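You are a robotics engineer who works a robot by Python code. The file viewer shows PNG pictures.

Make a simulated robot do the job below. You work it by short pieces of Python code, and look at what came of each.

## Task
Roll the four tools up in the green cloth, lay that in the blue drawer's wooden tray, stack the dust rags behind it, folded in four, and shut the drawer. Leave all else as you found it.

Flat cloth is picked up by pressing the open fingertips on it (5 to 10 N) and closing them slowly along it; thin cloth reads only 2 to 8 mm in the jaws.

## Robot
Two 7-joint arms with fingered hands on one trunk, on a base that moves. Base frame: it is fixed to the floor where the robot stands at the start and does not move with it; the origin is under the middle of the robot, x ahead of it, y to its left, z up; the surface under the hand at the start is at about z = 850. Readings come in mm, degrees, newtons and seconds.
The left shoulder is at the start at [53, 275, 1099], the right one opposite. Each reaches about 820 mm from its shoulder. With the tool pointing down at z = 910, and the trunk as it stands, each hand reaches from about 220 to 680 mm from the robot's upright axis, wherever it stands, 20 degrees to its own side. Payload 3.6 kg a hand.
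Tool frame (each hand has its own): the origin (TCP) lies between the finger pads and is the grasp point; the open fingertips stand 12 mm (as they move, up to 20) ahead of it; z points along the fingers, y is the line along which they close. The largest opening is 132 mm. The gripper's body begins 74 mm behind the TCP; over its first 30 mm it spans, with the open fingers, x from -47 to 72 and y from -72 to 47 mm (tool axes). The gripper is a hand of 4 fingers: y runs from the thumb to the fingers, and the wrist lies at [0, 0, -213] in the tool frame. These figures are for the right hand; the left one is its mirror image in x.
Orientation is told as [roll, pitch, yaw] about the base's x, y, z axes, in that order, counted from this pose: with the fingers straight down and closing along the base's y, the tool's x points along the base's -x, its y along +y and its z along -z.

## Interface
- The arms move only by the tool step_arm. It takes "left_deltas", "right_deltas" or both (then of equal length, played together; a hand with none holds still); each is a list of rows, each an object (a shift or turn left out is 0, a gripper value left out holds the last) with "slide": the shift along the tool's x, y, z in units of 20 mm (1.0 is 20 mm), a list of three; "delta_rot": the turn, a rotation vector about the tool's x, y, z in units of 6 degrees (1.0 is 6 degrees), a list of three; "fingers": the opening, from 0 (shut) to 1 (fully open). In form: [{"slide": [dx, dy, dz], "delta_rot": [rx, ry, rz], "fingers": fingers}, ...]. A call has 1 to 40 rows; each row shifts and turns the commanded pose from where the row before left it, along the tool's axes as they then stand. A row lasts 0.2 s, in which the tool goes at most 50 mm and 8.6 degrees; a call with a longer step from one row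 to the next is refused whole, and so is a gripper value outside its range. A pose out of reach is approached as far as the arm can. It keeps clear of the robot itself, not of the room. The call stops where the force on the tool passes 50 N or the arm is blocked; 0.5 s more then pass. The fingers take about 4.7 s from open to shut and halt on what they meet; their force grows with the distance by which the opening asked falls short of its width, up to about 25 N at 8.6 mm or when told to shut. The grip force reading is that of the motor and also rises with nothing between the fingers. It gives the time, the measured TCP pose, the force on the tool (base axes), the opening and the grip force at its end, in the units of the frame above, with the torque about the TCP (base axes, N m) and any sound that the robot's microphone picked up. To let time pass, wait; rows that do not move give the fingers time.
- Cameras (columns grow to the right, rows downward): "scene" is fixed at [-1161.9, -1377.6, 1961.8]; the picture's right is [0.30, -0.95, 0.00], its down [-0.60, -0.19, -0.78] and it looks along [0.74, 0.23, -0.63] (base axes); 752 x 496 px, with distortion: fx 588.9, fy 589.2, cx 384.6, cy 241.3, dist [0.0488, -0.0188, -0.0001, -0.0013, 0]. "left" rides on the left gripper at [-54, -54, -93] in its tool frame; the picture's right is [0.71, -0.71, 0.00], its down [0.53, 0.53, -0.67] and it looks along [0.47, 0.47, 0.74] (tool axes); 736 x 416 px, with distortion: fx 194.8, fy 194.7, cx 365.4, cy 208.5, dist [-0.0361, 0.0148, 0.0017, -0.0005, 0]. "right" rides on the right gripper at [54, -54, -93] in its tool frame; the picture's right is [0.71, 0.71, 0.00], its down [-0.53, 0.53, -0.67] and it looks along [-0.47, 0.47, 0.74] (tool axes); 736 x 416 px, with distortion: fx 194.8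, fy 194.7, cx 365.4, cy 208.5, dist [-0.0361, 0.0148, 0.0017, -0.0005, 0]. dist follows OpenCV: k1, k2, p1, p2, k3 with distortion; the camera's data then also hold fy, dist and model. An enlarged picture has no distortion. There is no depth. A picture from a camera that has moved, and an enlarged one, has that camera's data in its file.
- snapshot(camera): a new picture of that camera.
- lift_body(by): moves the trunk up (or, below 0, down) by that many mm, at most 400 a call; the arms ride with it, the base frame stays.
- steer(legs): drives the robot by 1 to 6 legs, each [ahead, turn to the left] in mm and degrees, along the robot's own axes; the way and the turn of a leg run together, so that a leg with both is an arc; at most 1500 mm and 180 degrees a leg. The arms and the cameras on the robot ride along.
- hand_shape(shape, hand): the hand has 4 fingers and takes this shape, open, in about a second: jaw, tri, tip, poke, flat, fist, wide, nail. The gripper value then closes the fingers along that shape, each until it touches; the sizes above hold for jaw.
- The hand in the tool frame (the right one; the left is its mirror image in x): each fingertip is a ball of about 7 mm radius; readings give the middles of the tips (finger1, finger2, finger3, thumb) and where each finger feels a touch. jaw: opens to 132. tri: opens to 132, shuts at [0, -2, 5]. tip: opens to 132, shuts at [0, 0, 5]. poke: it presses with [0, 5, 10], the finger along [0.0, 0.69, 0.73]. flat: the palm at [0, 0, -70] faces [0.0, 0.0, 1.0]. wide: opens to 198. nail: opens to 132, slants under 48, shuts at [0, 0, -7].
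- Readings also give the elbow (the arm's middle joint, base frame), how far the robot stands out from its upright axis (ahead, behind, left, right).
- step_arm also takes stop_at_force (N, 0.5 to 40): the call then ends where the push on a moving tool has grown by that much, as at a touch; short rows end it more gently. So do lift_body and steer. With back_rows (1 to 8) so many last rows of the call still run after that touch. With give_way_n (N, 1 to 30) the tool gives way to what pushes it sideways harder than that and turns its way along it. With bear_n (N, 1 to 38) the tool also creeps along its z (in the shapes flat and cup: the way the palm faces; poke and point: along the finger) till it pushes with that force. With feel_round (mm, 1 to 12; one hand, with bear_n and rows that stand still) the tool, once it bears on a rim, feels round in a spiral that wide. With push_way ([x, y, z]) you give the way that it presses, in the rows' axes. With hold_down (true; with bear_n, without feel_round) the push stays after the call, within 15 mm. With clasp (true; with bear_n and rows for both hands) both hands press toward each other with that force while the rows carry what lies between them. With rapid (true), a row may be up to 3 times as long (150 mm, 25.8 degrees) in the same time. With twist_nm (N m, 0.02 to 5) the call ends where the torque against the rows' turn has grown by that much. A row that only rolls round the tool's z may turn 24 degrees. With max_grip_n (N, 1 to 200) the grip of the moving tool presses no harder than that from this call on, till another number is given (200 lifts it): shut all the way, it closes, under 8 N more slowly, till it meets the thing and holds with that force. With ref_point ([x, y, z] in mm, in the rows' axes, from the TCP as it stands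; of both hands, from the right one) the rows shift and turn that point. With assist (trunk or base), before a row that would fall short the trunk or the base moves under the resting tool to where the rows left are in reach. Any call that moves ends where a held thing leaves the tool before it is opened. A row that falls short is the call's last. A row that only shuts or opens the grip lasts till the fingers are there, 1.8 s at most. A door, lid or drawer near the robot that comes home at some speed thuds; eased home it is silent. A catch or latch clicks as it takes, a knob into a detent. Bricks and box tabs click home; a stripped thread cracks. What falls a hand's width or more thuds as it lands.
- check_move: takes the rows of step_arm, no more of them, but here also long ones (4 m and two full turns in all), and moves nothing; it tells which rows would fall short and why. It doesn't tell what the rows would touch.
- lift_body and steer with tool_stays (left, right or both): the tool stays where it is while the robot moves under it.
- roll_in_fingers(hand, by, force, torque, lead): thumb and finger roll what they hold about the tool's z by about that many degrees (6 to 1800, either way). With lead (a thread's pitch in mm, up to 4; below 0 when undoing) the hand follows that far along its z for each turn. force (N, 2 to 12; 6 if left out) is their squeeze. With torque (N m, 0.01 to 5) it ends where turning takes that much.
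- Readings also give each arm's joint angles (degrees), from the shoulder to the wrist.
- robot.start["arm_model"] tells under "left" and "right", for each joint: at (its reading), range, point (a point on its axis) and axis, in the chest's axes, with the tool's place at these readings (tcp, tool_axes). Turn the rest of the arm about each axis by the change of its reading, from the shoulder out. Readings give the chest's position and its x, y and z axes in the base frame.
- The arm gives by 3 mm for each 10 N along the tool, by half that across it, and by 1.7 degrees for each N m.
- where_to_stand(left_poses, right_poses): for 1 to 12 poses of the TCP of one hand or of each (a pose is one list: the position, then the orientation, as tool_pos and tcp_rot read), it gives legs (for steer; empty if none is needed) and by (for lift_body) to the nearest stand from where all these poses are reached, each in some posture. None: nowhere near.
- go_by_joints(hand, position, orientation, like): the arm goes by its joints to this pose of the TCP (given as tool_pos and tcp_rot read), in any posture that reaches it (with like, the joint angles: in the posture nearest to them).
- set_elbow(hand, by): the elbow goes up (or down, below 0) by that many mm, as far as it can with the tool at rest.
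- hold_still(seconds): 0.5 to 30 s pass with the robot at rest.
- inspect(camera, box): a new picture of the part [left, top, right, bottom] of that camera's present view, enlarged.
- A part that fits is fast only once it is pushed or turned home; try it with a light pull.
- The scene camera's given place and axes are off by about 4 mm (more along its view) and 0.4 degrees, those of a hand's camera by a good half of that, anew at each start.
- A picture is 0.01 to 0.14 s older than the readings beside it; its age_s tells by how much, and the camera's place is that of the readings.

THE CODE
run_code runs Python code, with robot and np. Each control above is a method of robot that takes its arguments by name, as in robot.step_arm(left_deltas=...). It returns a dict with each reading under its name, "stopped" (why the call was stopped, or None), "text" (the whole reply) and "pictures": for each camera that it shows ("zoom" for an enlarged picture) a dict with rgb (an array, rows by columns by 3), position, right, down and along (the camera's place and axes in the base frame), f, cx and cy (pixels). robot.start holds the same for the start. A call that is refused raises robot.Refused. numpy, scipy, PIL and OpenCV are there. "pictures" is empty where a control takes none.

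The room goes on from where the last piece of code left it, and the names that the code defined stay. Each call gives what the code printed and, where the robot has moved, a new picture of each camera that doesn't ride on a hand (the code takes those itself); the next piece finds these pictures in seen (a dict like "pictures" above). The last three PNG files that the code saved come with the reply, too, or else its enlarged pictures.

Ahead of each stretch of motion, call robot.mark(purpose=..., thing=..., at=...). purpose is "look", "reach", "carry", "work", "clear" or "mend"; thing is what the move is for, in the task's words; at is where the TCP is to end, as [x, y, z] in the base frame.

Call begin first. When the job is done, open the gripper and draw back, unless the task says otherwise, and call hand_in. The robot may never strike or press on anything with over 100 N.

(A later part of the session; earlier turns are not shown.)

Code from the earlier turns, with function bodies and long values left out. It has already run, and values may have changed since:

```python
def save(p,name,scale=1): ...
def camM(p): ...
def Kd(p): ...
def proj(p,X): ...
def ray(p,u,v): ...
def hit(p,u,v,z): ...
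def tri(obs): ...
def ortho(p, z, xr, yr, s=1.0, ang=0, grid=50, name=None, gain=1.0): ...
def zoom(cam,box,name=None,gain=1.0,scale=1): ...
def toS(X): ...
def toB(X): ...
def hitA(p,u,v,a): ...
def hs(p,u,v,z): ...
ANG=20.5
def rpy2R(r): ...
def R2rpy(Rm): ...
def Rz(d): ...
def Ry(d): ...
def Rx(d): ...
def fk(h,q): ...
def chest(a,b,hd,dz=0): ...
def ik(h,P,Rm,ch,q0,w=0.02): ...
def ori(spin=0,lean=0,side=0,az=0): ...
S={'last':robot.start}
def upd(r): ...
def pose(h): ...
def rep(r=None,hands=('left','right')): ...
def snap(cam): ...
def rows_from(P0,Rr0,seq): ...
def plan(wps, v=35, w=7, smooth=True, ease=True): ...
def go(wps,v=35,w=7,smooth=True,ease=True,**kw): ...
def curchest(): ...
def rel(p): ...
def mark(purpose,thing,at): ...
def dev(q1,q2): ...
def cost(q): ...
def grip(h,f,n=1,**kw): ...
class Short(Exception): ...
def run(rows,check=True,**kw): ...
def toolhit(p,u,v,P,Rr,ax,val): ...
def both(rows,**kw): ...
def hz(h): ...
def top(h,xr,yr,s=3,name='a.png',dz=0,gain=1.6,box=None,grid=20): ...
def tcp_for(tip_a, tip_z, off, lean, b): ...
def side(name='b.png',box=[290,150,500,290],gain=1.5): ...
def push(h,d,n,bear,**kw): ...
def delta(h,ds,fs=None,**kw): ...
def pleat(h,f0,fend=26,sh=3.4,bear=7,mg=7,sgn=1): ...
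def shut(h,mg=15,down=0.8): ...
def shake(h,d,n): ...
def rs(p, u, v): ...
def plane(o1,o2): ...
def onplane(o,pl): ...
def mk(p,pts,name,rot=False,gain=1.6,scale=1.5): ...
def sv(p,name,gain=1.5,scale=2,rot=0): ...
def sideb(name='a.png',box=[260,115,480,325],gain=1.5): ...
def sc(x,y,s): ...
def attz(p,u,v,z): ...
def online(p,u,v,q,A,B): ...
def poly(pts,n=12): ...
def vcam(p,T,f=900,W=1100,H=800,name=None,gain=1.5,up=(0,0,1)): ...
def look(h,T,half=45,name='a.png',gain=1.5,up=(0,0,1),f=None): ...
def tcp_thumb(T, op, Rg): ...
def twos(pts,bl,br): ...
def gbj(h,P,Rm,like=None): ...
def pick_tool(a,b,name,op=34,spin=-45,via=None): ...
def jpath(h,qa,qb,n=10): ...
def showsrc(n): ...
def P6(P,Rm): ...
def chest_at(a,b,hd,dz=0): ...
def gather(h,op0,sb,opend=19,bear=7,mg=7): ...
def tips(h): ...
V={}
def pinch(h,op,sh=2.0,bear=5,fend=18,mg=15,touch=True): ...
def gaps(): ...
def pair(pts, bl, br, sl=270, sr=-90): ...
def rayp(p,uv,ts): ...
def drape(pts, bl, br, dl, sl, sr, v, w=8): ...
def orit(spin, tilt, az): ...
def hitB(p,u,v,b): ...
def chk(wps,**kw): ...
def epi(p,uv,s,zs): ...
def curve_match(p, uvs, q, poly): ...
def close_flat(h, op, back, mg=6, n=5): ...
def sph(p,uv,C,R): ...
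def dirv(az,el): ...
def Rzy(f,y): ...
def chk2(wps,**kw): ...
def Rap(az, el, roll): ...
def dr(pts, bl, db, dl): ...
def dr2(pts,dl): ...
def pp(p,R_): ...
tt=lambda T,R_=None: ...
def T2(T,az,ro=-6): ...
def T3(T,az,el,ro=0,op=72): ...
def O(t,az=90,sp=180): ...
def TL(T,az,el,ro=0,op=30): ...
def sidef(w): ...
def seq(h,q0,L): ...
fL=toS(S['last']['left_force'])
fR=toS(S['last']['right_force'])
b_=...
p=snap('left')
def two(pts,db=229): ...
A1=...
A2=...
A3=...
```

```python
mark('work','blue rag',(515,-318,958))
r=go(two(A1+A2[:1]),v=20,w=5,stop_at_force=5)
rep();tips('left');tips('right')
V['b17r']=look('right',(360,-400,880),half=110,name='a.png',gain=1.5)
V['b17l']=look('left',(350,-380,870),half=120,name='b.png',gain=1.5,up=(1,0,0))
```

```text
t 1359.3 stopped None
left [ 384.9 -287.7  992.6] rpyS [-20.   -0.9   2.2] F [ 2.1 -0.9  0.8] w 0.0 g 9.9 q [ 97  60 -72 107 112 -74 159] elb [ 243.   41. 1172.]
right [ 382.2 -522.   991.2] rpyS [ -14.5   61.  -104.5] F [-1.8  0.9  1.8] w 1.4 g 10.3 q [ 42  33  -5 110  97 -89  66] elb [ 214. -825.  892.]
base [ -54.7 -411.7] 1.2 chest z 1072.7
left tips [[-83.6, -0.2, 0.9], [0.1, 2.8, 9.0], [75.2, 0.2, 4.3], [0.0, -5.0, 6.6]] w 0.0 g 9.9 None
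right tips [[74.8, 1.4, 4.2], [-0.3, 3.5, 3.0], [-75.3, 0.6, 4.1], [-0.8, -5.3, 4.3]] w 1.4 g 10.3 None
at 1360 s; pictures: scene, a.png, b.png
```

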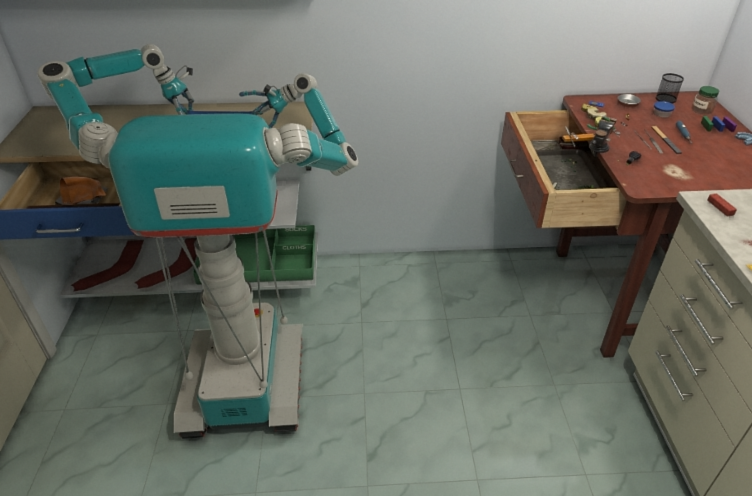

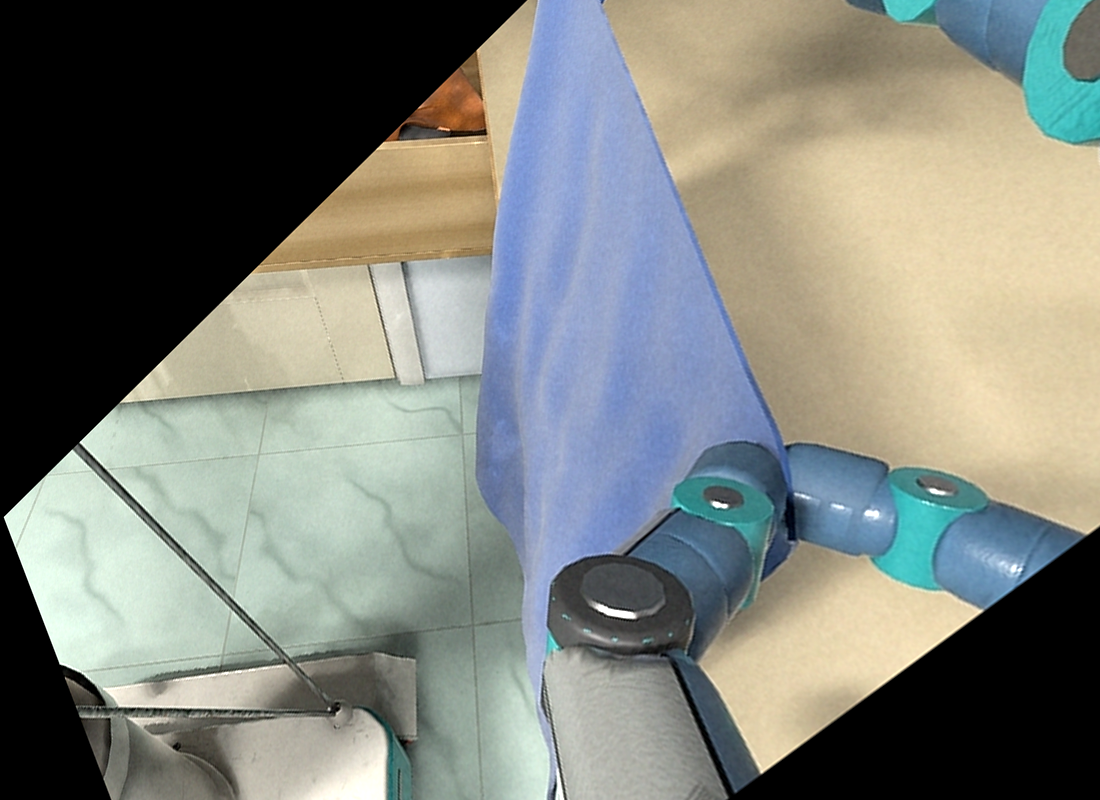

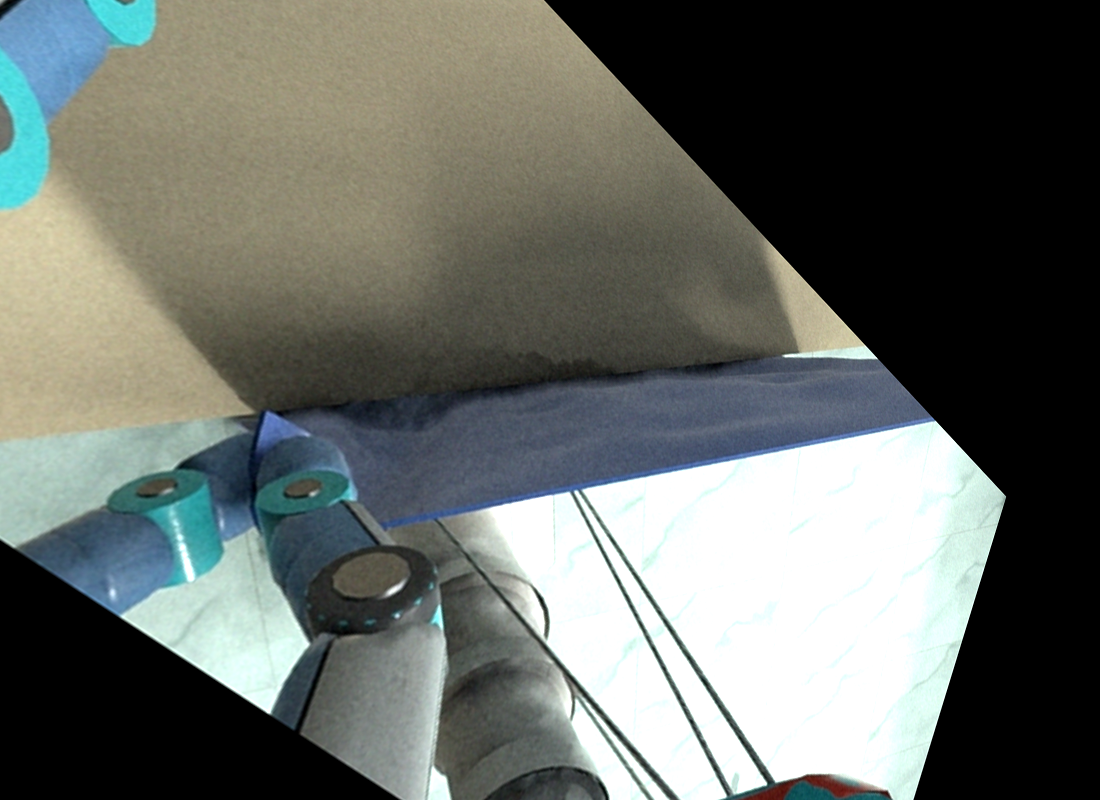

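```python
r=go(two(A2[1:]),v=16,w=5,stop_at_force=5)
rep();tips('left');tips('right')
V['b18r']=look('right',(400,-420,870),half=130,name='a.png',gain=1.5)
p=snap('right');ortho(p,853.5,(280,520),(-620,-260),3,ang=ANG,name='b.png',gain=1.5,grid=20)
V['b18l']=look('left',(420,-380,870),half=120,name='c.png',gain=1.5,up=(1,0,0))
```

```text
t 1366.0 stopped None
left [ 514.3 -315.6  960. ] rpyS [-15.7   3.4  17.5] F [ 1.8 -0.5  1.1] w 0.0 g 10.1 q [ 99  38 -78  67 110 -79 155] elb [ 294.  -62. 1151.]
right [ 513.2 -550.   956.5] rpyS [ -32.8   56.2 -128.1] F [-1.7  0.8  1.9] w 1.4 g 9.2 q [ 54  31  -8  75  95 -90  54] elb [ 256. -799.  935.]
base [ -54.7 -411.7] 1.2 chest z 1073.0
left tips [[-83.6, -0.2, 0.9], [0.1, 2.8, 9.0], [75.2, 0.2, 4.3], [0.0, -5.0, 6.6]] w 0.0 g 10.1 None
right tips [[74.8, 1.4, 4.2], [-0.3, 3.5, 3.0], [-75.3, 0.6, 4.1], [0.7, -6.5, 4.2]] w 1.4 g 9.2 None
at 1367 s; pictures: scene, a.png, b.png, c.png
```

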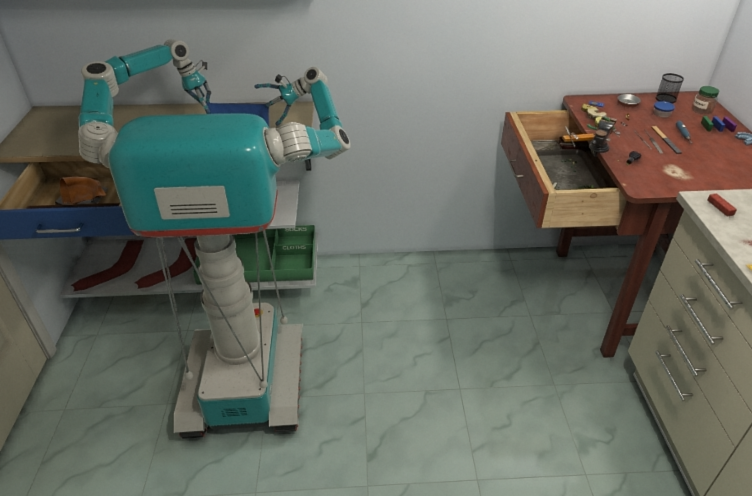

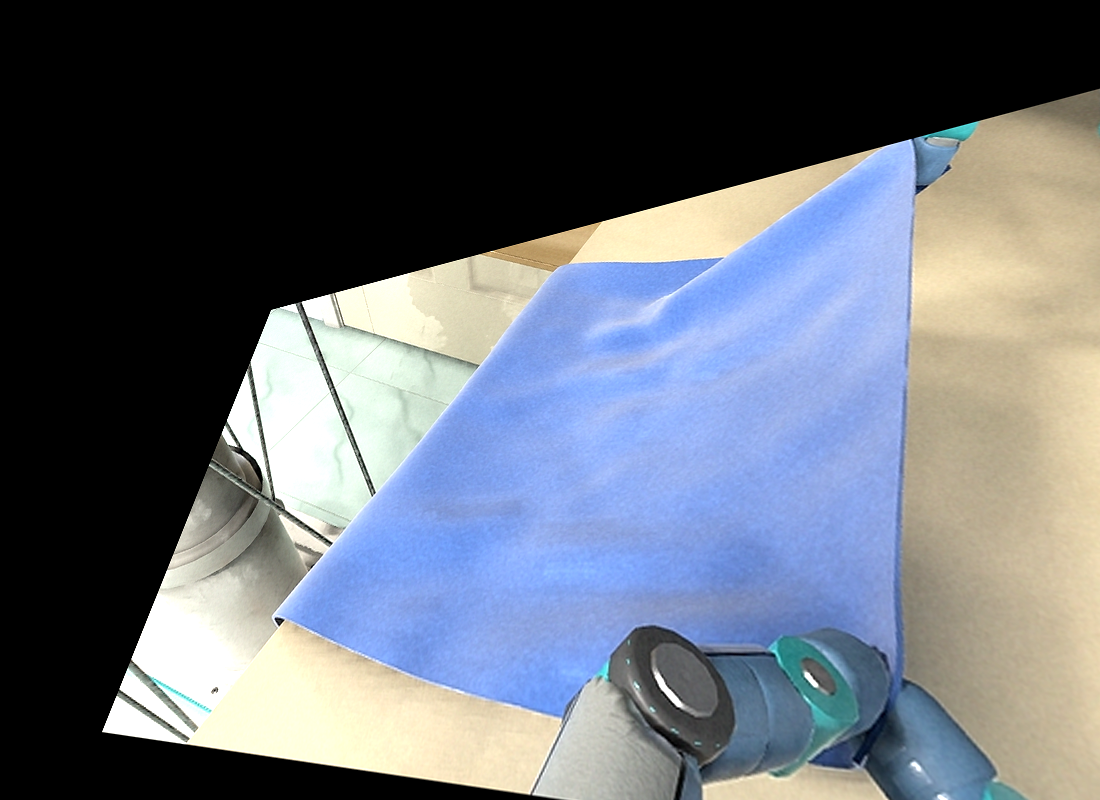

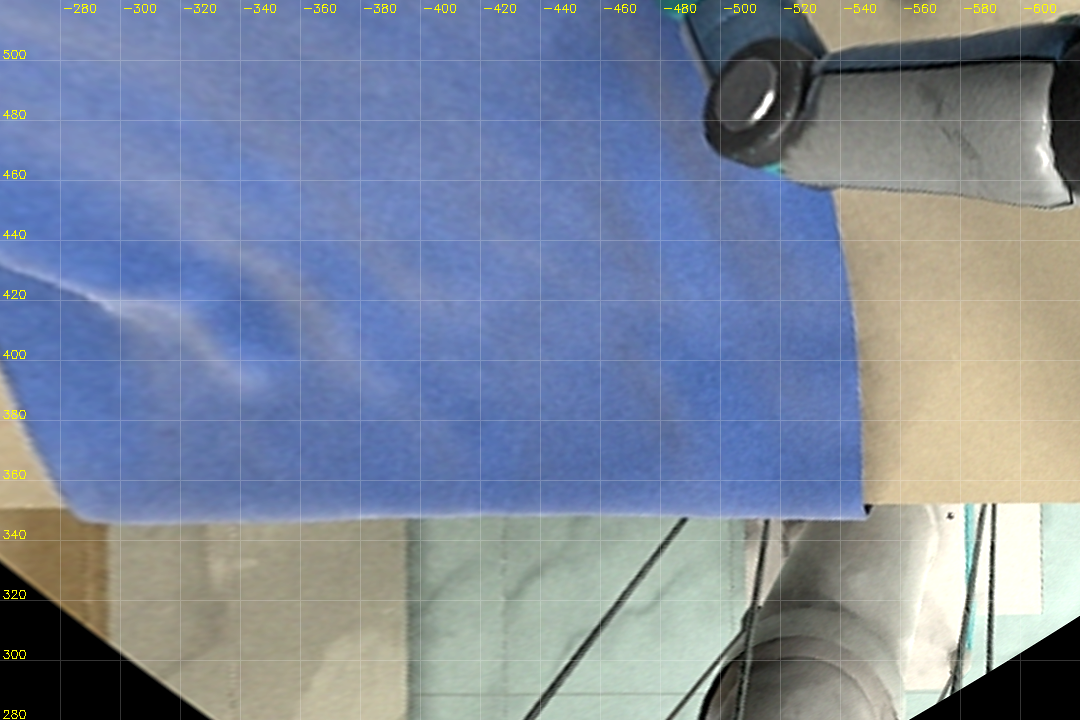

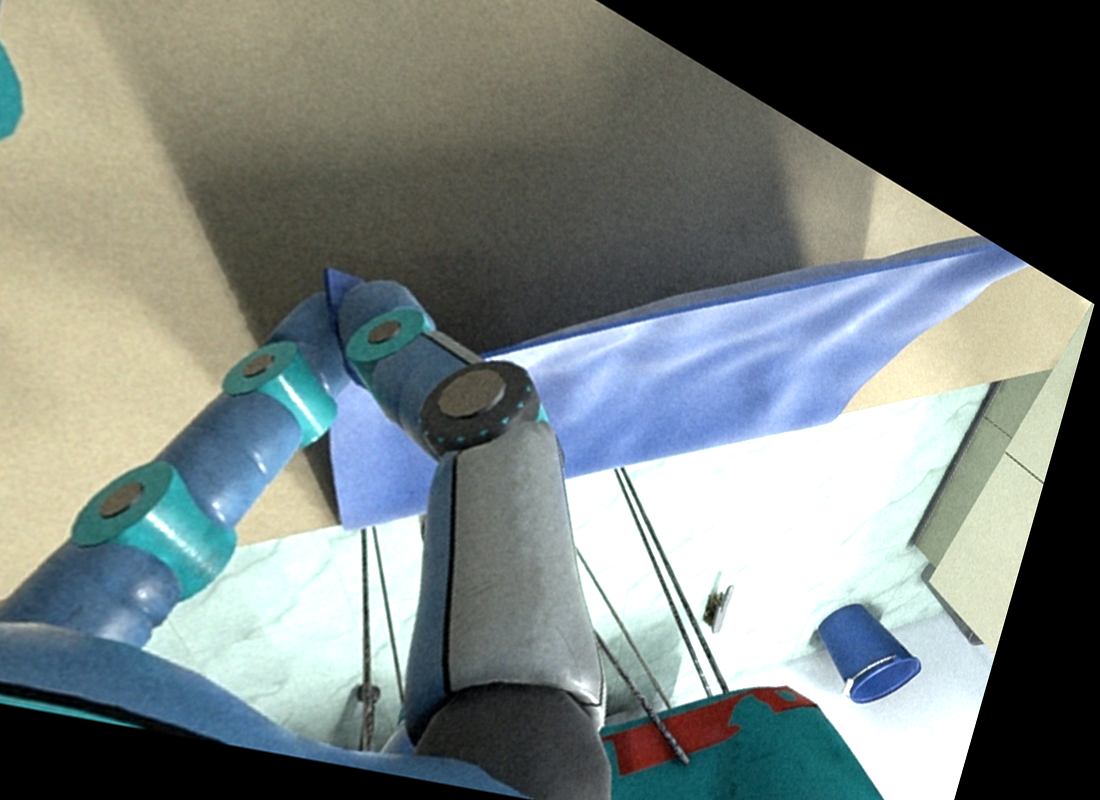

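```python
r=go(two([(548,-318,950,(380,15,275),(88,-28,110))]),v=10,w=5,stop_at_force=5)
rep()
V['b19r']=look('right',(400,-420,870),half=130,name='a.png',gain=1.5)
p=snap('right');ortho(p,853.5,(280,520),(-620,-260),3,ang=ANG,name='b.png',gain=1.5,grid=20)
p=snap('left');ortho(p,850,(280,520),(-620,-260),3,ang=ANG,name='c.png',gain=1.5,grid=20)
```

```text
t 1368.5 stopped None
left [ 547.1 -315.8  957.9] rpyS [-14.5   3.8  19.6] F [ 1.8 -0.6  1.1] w 0.0 g 10.5 q [100  31 -78  52 110 -83 150] elb [ 302.  -99. 1144.]
right [ 545.  -550.2  955.6] rpyS [ -32.6   55.8 -129.3] F [-1.7  0.8  2. ] w 1.8 g 10.2 q [ 59  30  -9  64  94 -90  50] elb [ 272. -785.  955.]
base [ -54.7 -411.7] 1.2 chest z 1073.0
at 1369 s; pictures: scene, a.png, b.png, c.png
```

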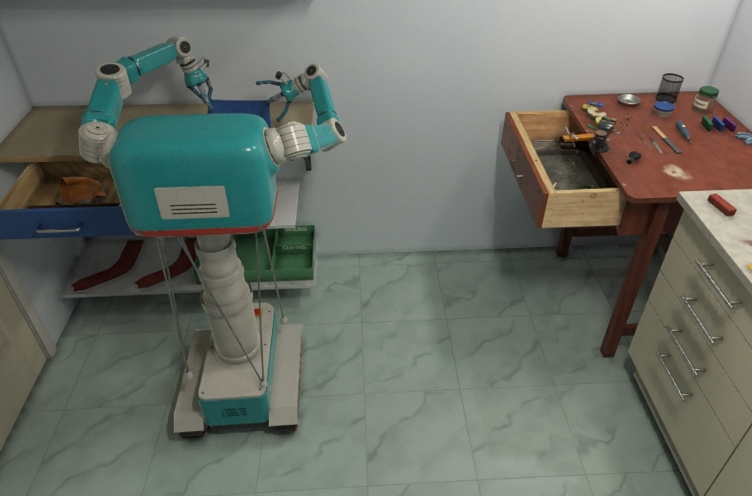

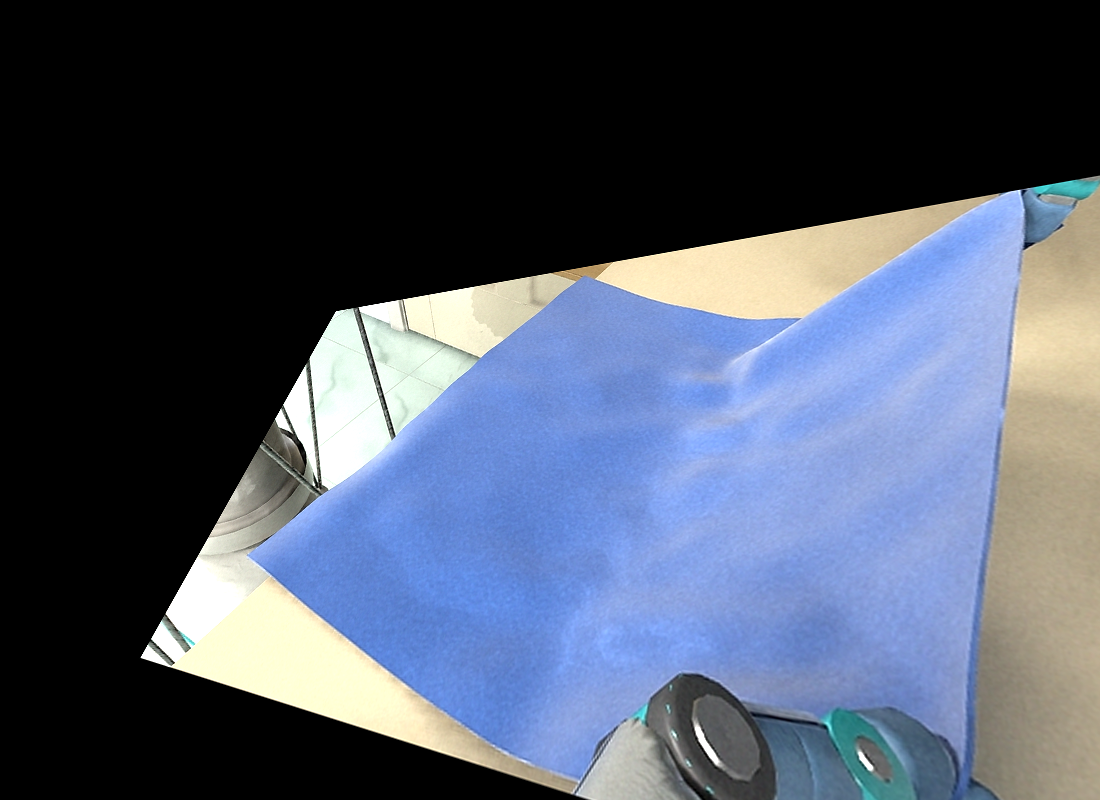

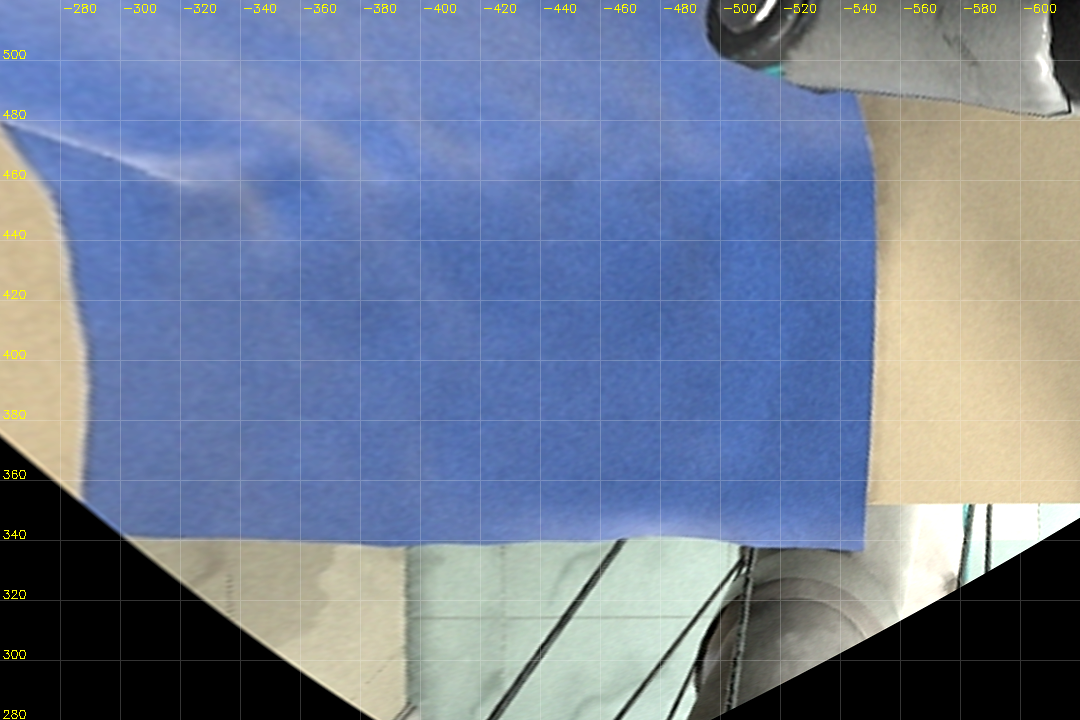

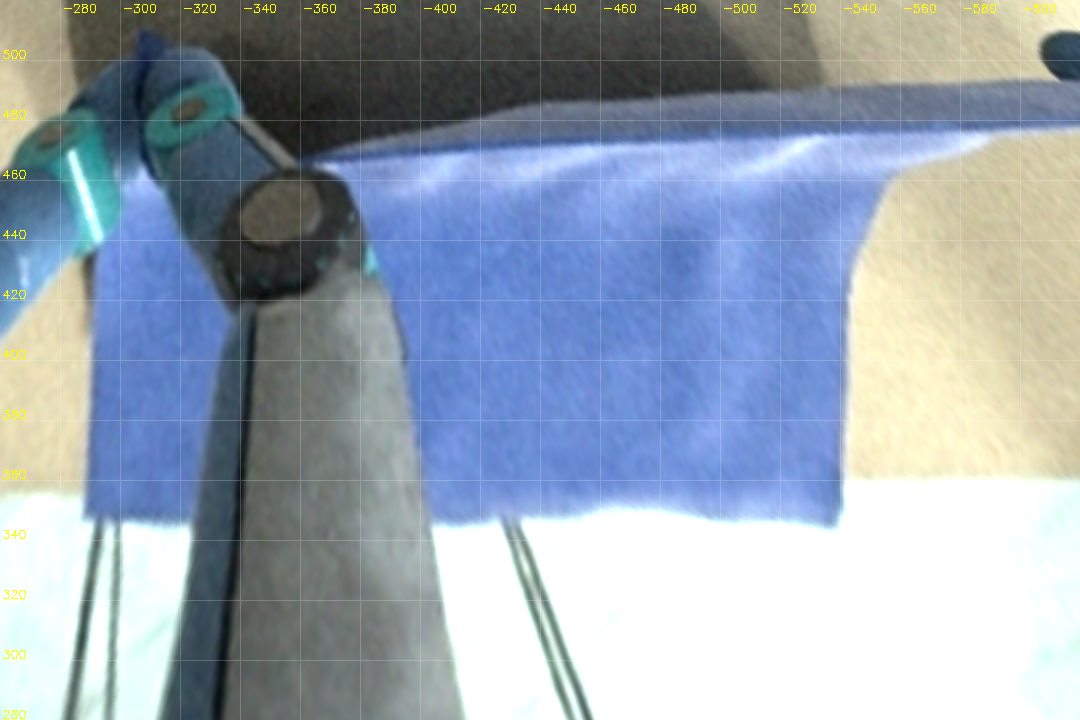

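```python
def two(pts,db=229,da=-2):
    L=[];R_=[]
    for a,b,z,(sp,t,az),(ra,re,ro) in pts:
        RL_=orit(sp,t,az);RR_=Rap(ra,re,ro)
        L.append((np.array([a,b,z])-8*toS(RL_[:,2]),RL_,None));R_.append((np.array([a+da,b-db,z+4.0])-3.5*toS(RR_[:,2]),RR_,None))
    return {'left':L,'right':R_}
A3=[(505,-314,950,(377,16,275),(87,-28,88)),(460,-312,946,(372,18,275),(83,-30,62)),(416,-311,924,(366,20,275),(78,-33,36)),(377,-310,895,(360,24,272),(73,-35,14))]
A4=[(346,-310,871,(357,26,270),(70,-36,2))]
print(chk2(two(A3+A4,da=2),v=20,w=6))
mark('work','blue rag',(348,-542,877))
r=go(two(A3,da=2),v=14,w=5,stop_at_force=5)
rep()
V['b20r']=look('right',(390,-440,870),half=120,name='a.png',gain=1.5)
p=snap('left');ortho(p,852,(280,520),(-620,-260),3,ang=ANG,name='b.png',gain=1.5,grid=20)
V['b20l']=look('left',(390,-330,870),half=90,name='c.png',gain=1.5)
```

```text
(18, 'every row is in reach')
t 1376.9 stopped None
left [ 377.4 -307.   903.4] rpyS [-23.8  -0.9   0.2] F [ 1.9 -1.5  0.8] w 0.0 g 10.1 q [ 89  57 -77 111 103 -62 159] elb [ 253.   41. 1126.]
right [ 378.  -540.7  901.8] rpyS [ 54.4  11.8 -25.3] F [-1.4  1.4  2.6] w 0.7 g 9.7 q [ 28  37 -10 124  77 -78  -7] elb [ 146. -861.  857.]
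base [ -54.6 -411.6] 1.2 chest z 1071.1
at 1377 s; pictures: scene, a.png, b.png, c.png
```

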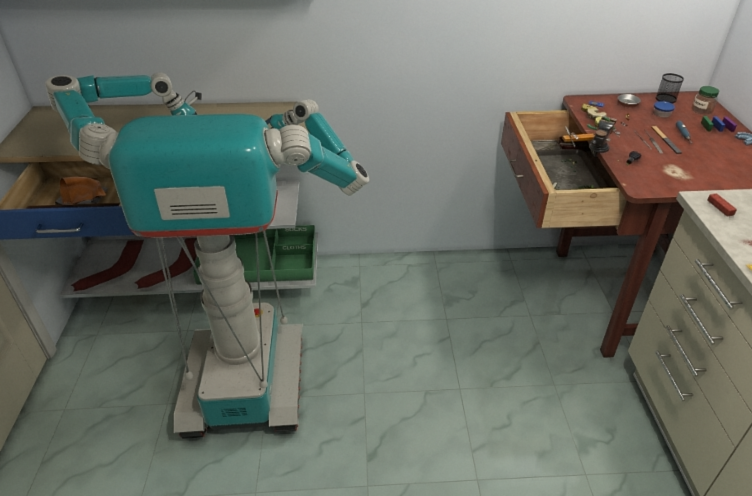

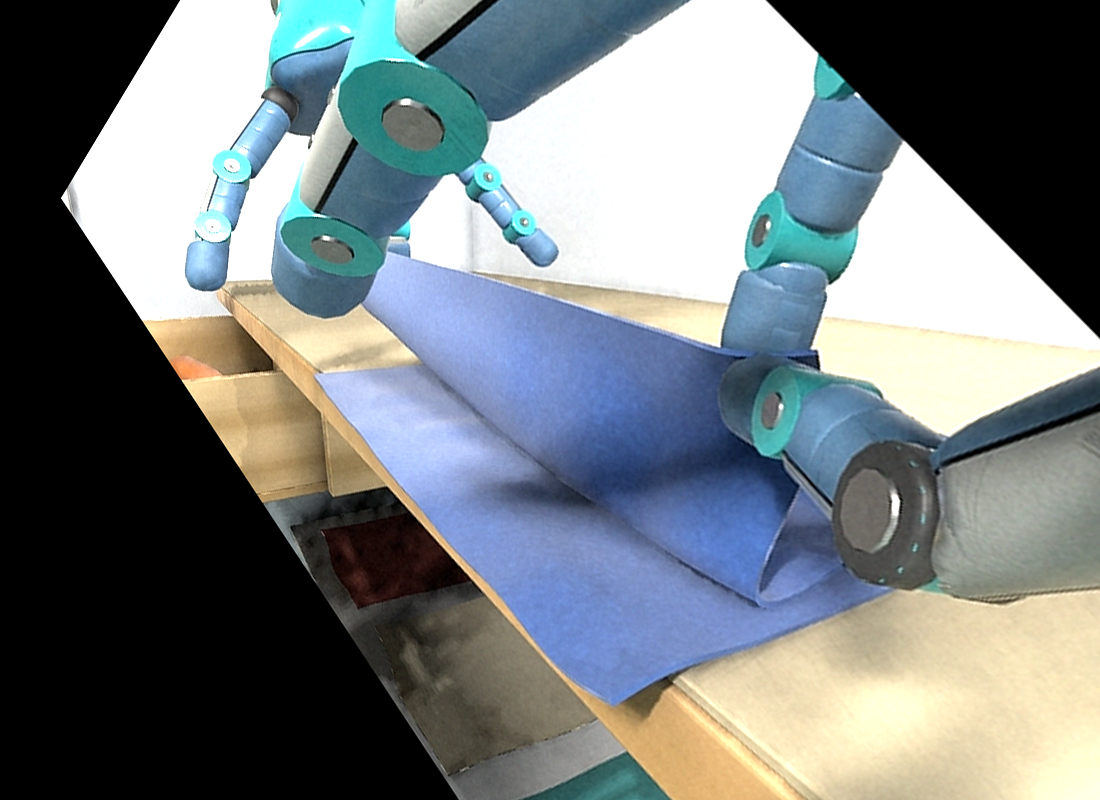

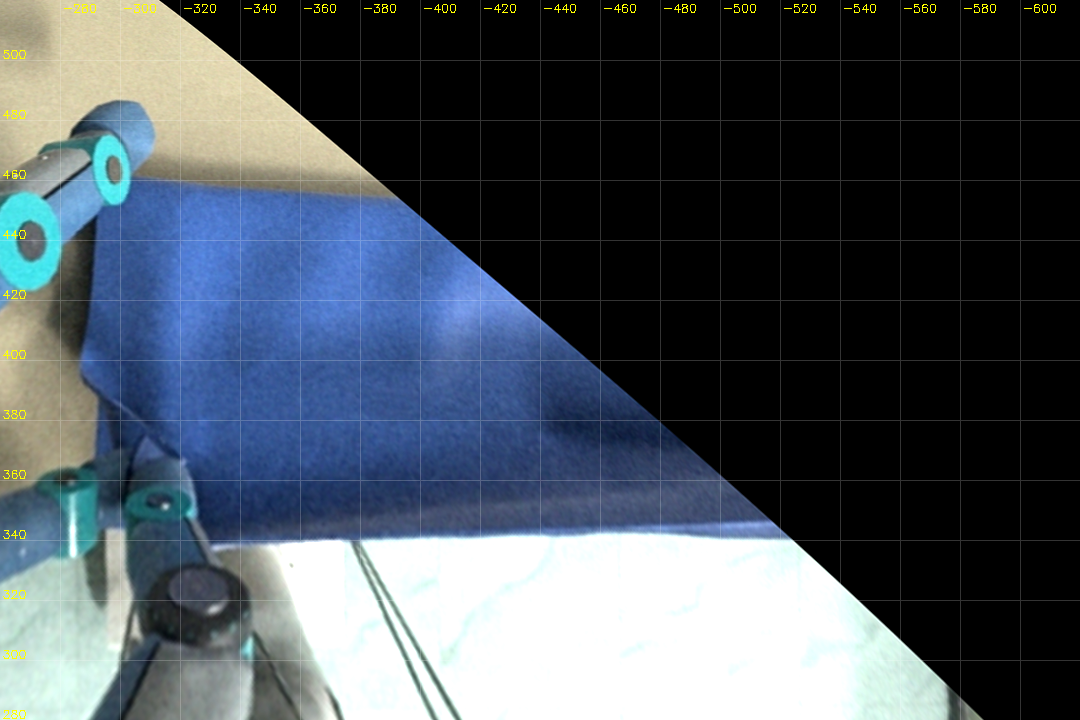

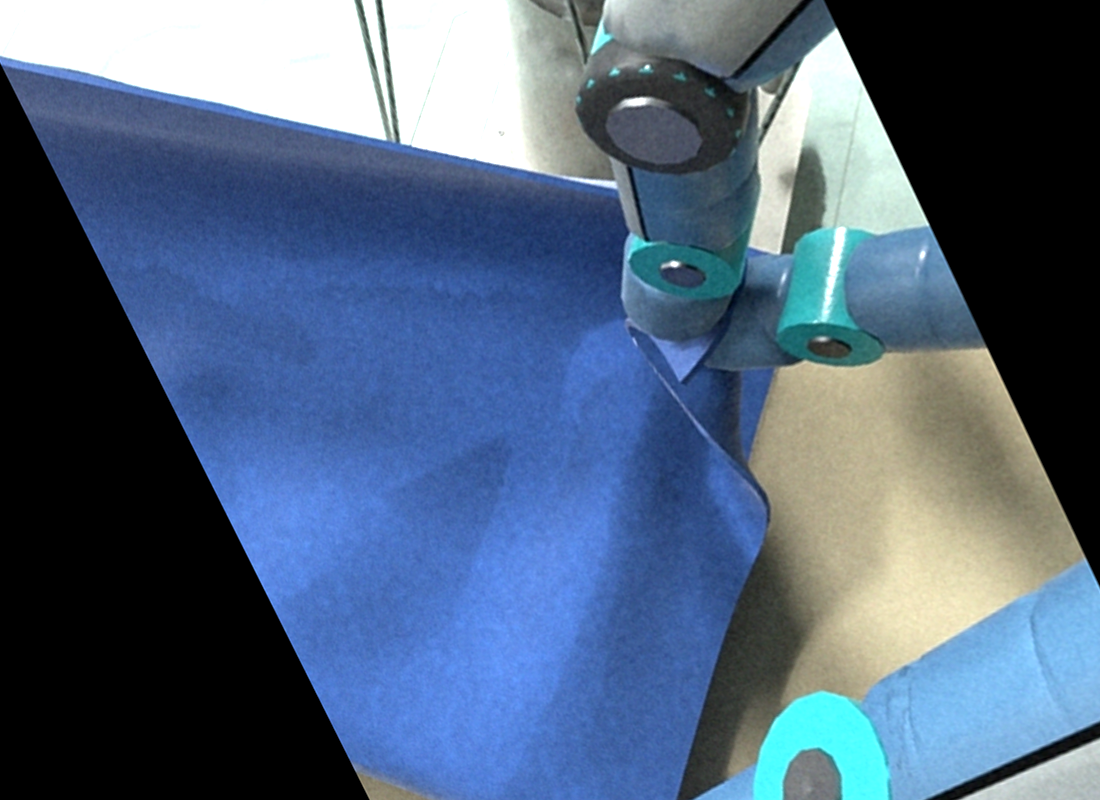

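```python
r=go(two([(360,-310,884,(358,25,271),(71,-36,7)),(348,-310,869,(357,26,270),(70,-36,2))],da=0),v=7,w=4,stop_at_force=4)
rep();tips('left');tips('right')
V['b21r']=look('right',(360,-480,862),half=100,name='a.png',gain=1.5)
p=snap('left');ortho(p,852,(280,520),(-620,-260),3,ang=ANG,name='b.png',gain=1.5,grid=20)
V['b21l']=look('left',(365,-320,860),half=70,name='c.png',gain=1.5)
```

```text
t 1379.2 stopped None
left [ 348.2 -305.7  875.4] rpyS [-26.1  -1.   -2.7] F [ 1.6 -2.   0.9] w 0.0 g 10.4 q [ 84  59 -78 117  99 -57 159] elb [ 245.   55. 1109.]
right [ 347.7 -541.2  875.4] rpyS [ 54.    1.2 -21.3] F [-1.4  2.2  3. ] w 0.7 g 10.5 q [ 21  38 -12 131  71 -75 -15] elb [ 111. -870.  844.]
base [ -54.6 -411.6] 1.2 chest z 1072.3
left tips [[-83.6, -0.2, 0.9], [0.1, 2.8, 9.0], [75.2, 0.2, 4.3], [0.0, -5.0, 6.6]] w 0.0 g 10.4 None
right tips [[74.8, 1.4, 4.2], [0.6, 3.5, 4.3], [-75.3, 0.6, 4.1], [0.7, -6.5, 4.2]] w 0.7 g 10.5 None
at 1379 s; pictures: scene, a.png, b.png, c.png
```

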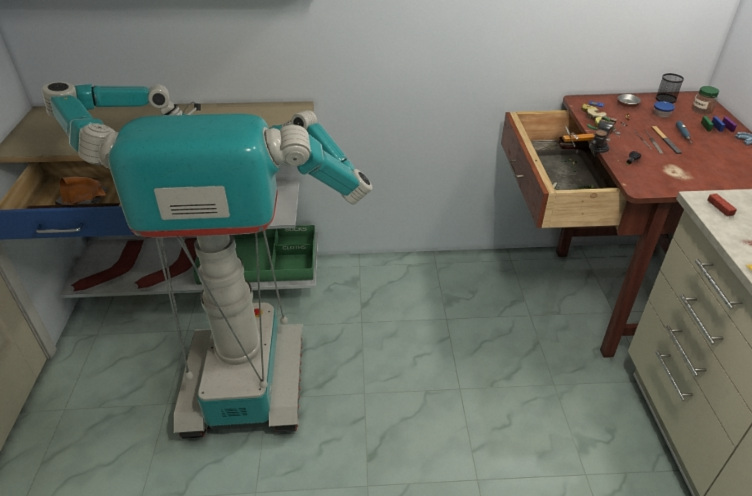

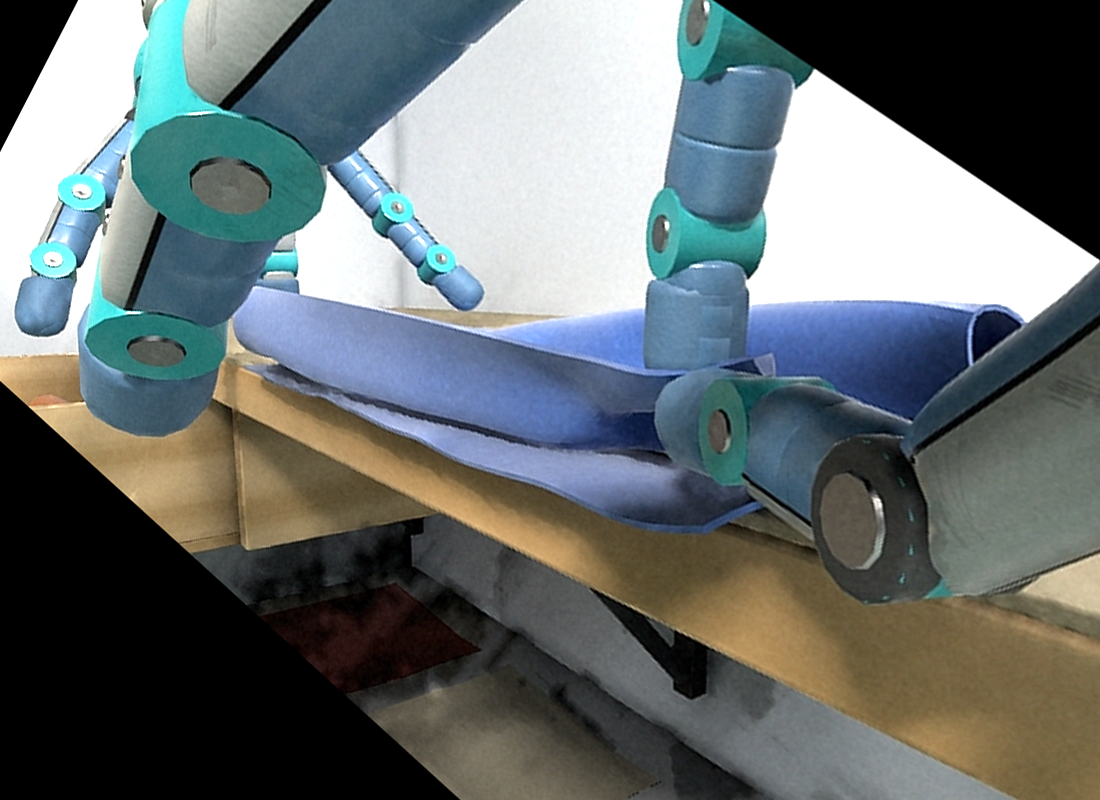

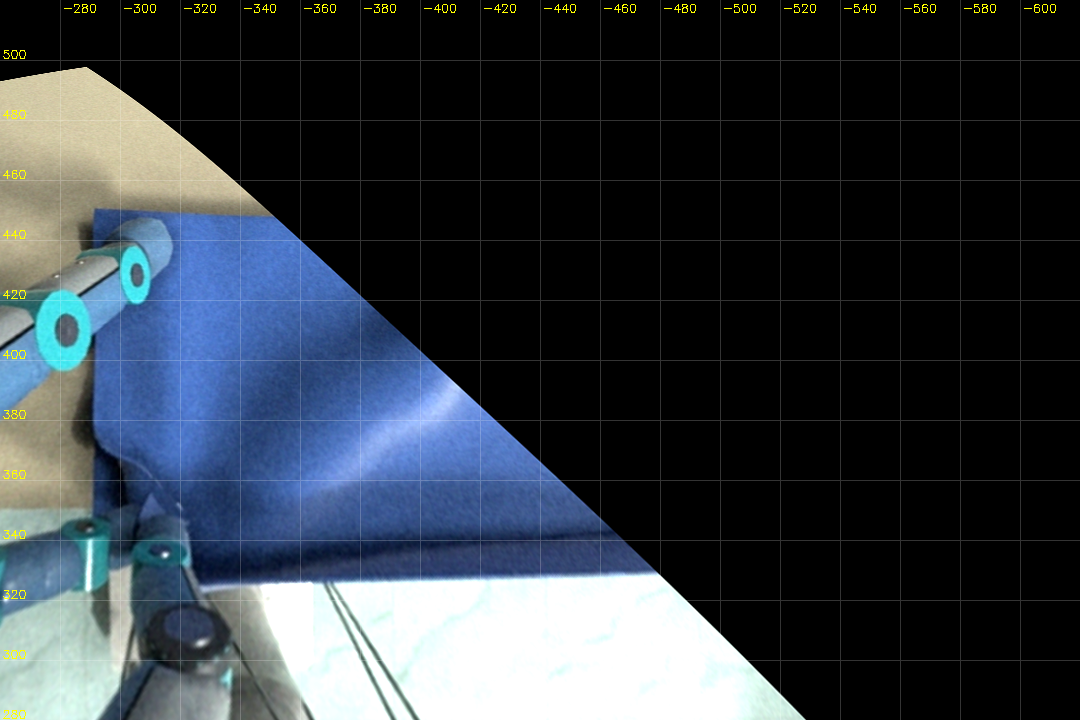

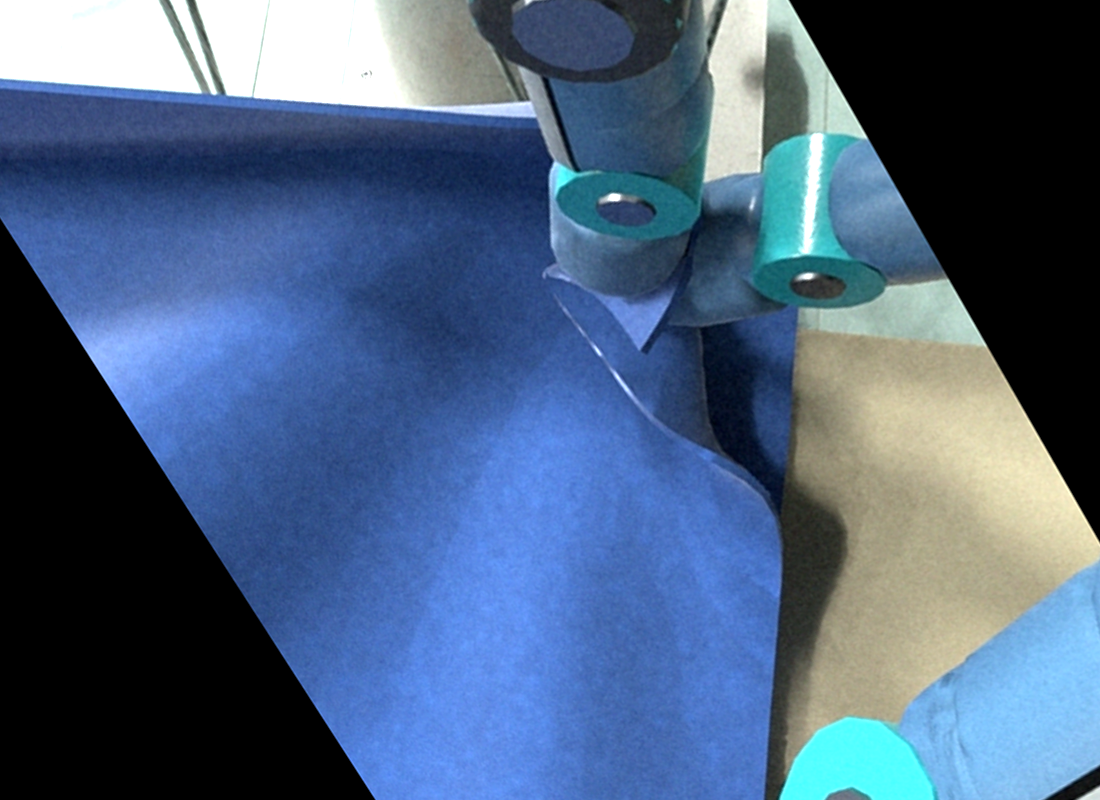

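```python
RLf=orit(357,26,270);RRf=Rap(70,-36,2)
PL=toS(pose('left')[0]);PR=toS(pose('right')[0])
mark('clear','blue rag',PL+[-14,34,12])
W={'left':[(PL+[0,0,-1],RLf,9),(PL+[0,1,-2],RLf,12),(PL+[-5,14,-3],RLf,14),(PL+[-12,32,-1],RLf,16),(PL+[-14,40,18],RLf,20)],
   'right':[(PR+[0,0,0],RRf,9),(PR+[0,0,1],RRf,12),(PR+[-4,-12,1],RRf,14),(PR+[-10,-30,2],RRf,16),(PR+[-14,-42,10],RRf,20)]}
r=go(W,v=[1,1,5,6,10],w=4,stop_at_force=4)
rep();tips('left');tips('right')
V['b22r']=look('right',(370,-480,862),half=100,name='a.png',gain=1.5)
p=snap('left');ortho(p,852,(280,520),(-620,-260),3,ang=ANG,name='b.png',gain=1.5,grid=20)
V['b22l']=look('left',(365,-320,860),half=80,name='c.png',gain=1.5)
```

```text
t 1382.5 stopped None
left [ 334.7 -266.4  893.5] rpyS [-26.1  -1.5  -2.7] F [ 1.7 -0.2  0.9] w 19.8 g 0.0 q [ 83  67 -75 122 102 -58 155] elb [ 214.   89. 1121.]
right [ 333.2 -584.1  884.9] rpyS [ 53.8   1.8 -21.2] F [-1.3  0.8  2.5] w 20.5 g 0.0 q [ 16  44  -4 133  79 -76 -19] elb [  83. -899.  856.]
base [ -54.7 -411.7] 1.2 chest z 1072.3
left tips [[-96.3, 0.8, -9.3], [0.1, 16.7, 6.0], [96.0, 0.1, -9.3], [0.0, -17.7, 4.8]] w 19.8 g 0.0 None
right tips [[95.7, 0.0, -9.2], [0.2, 17.6, 4.7], [-96.0, -0.4, -8.6], [-0.1, -17.1, 5.7]] w 20.5 g 0.0 None
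at 1383 s; pictures: scene, a.png, b.png, c.png
```

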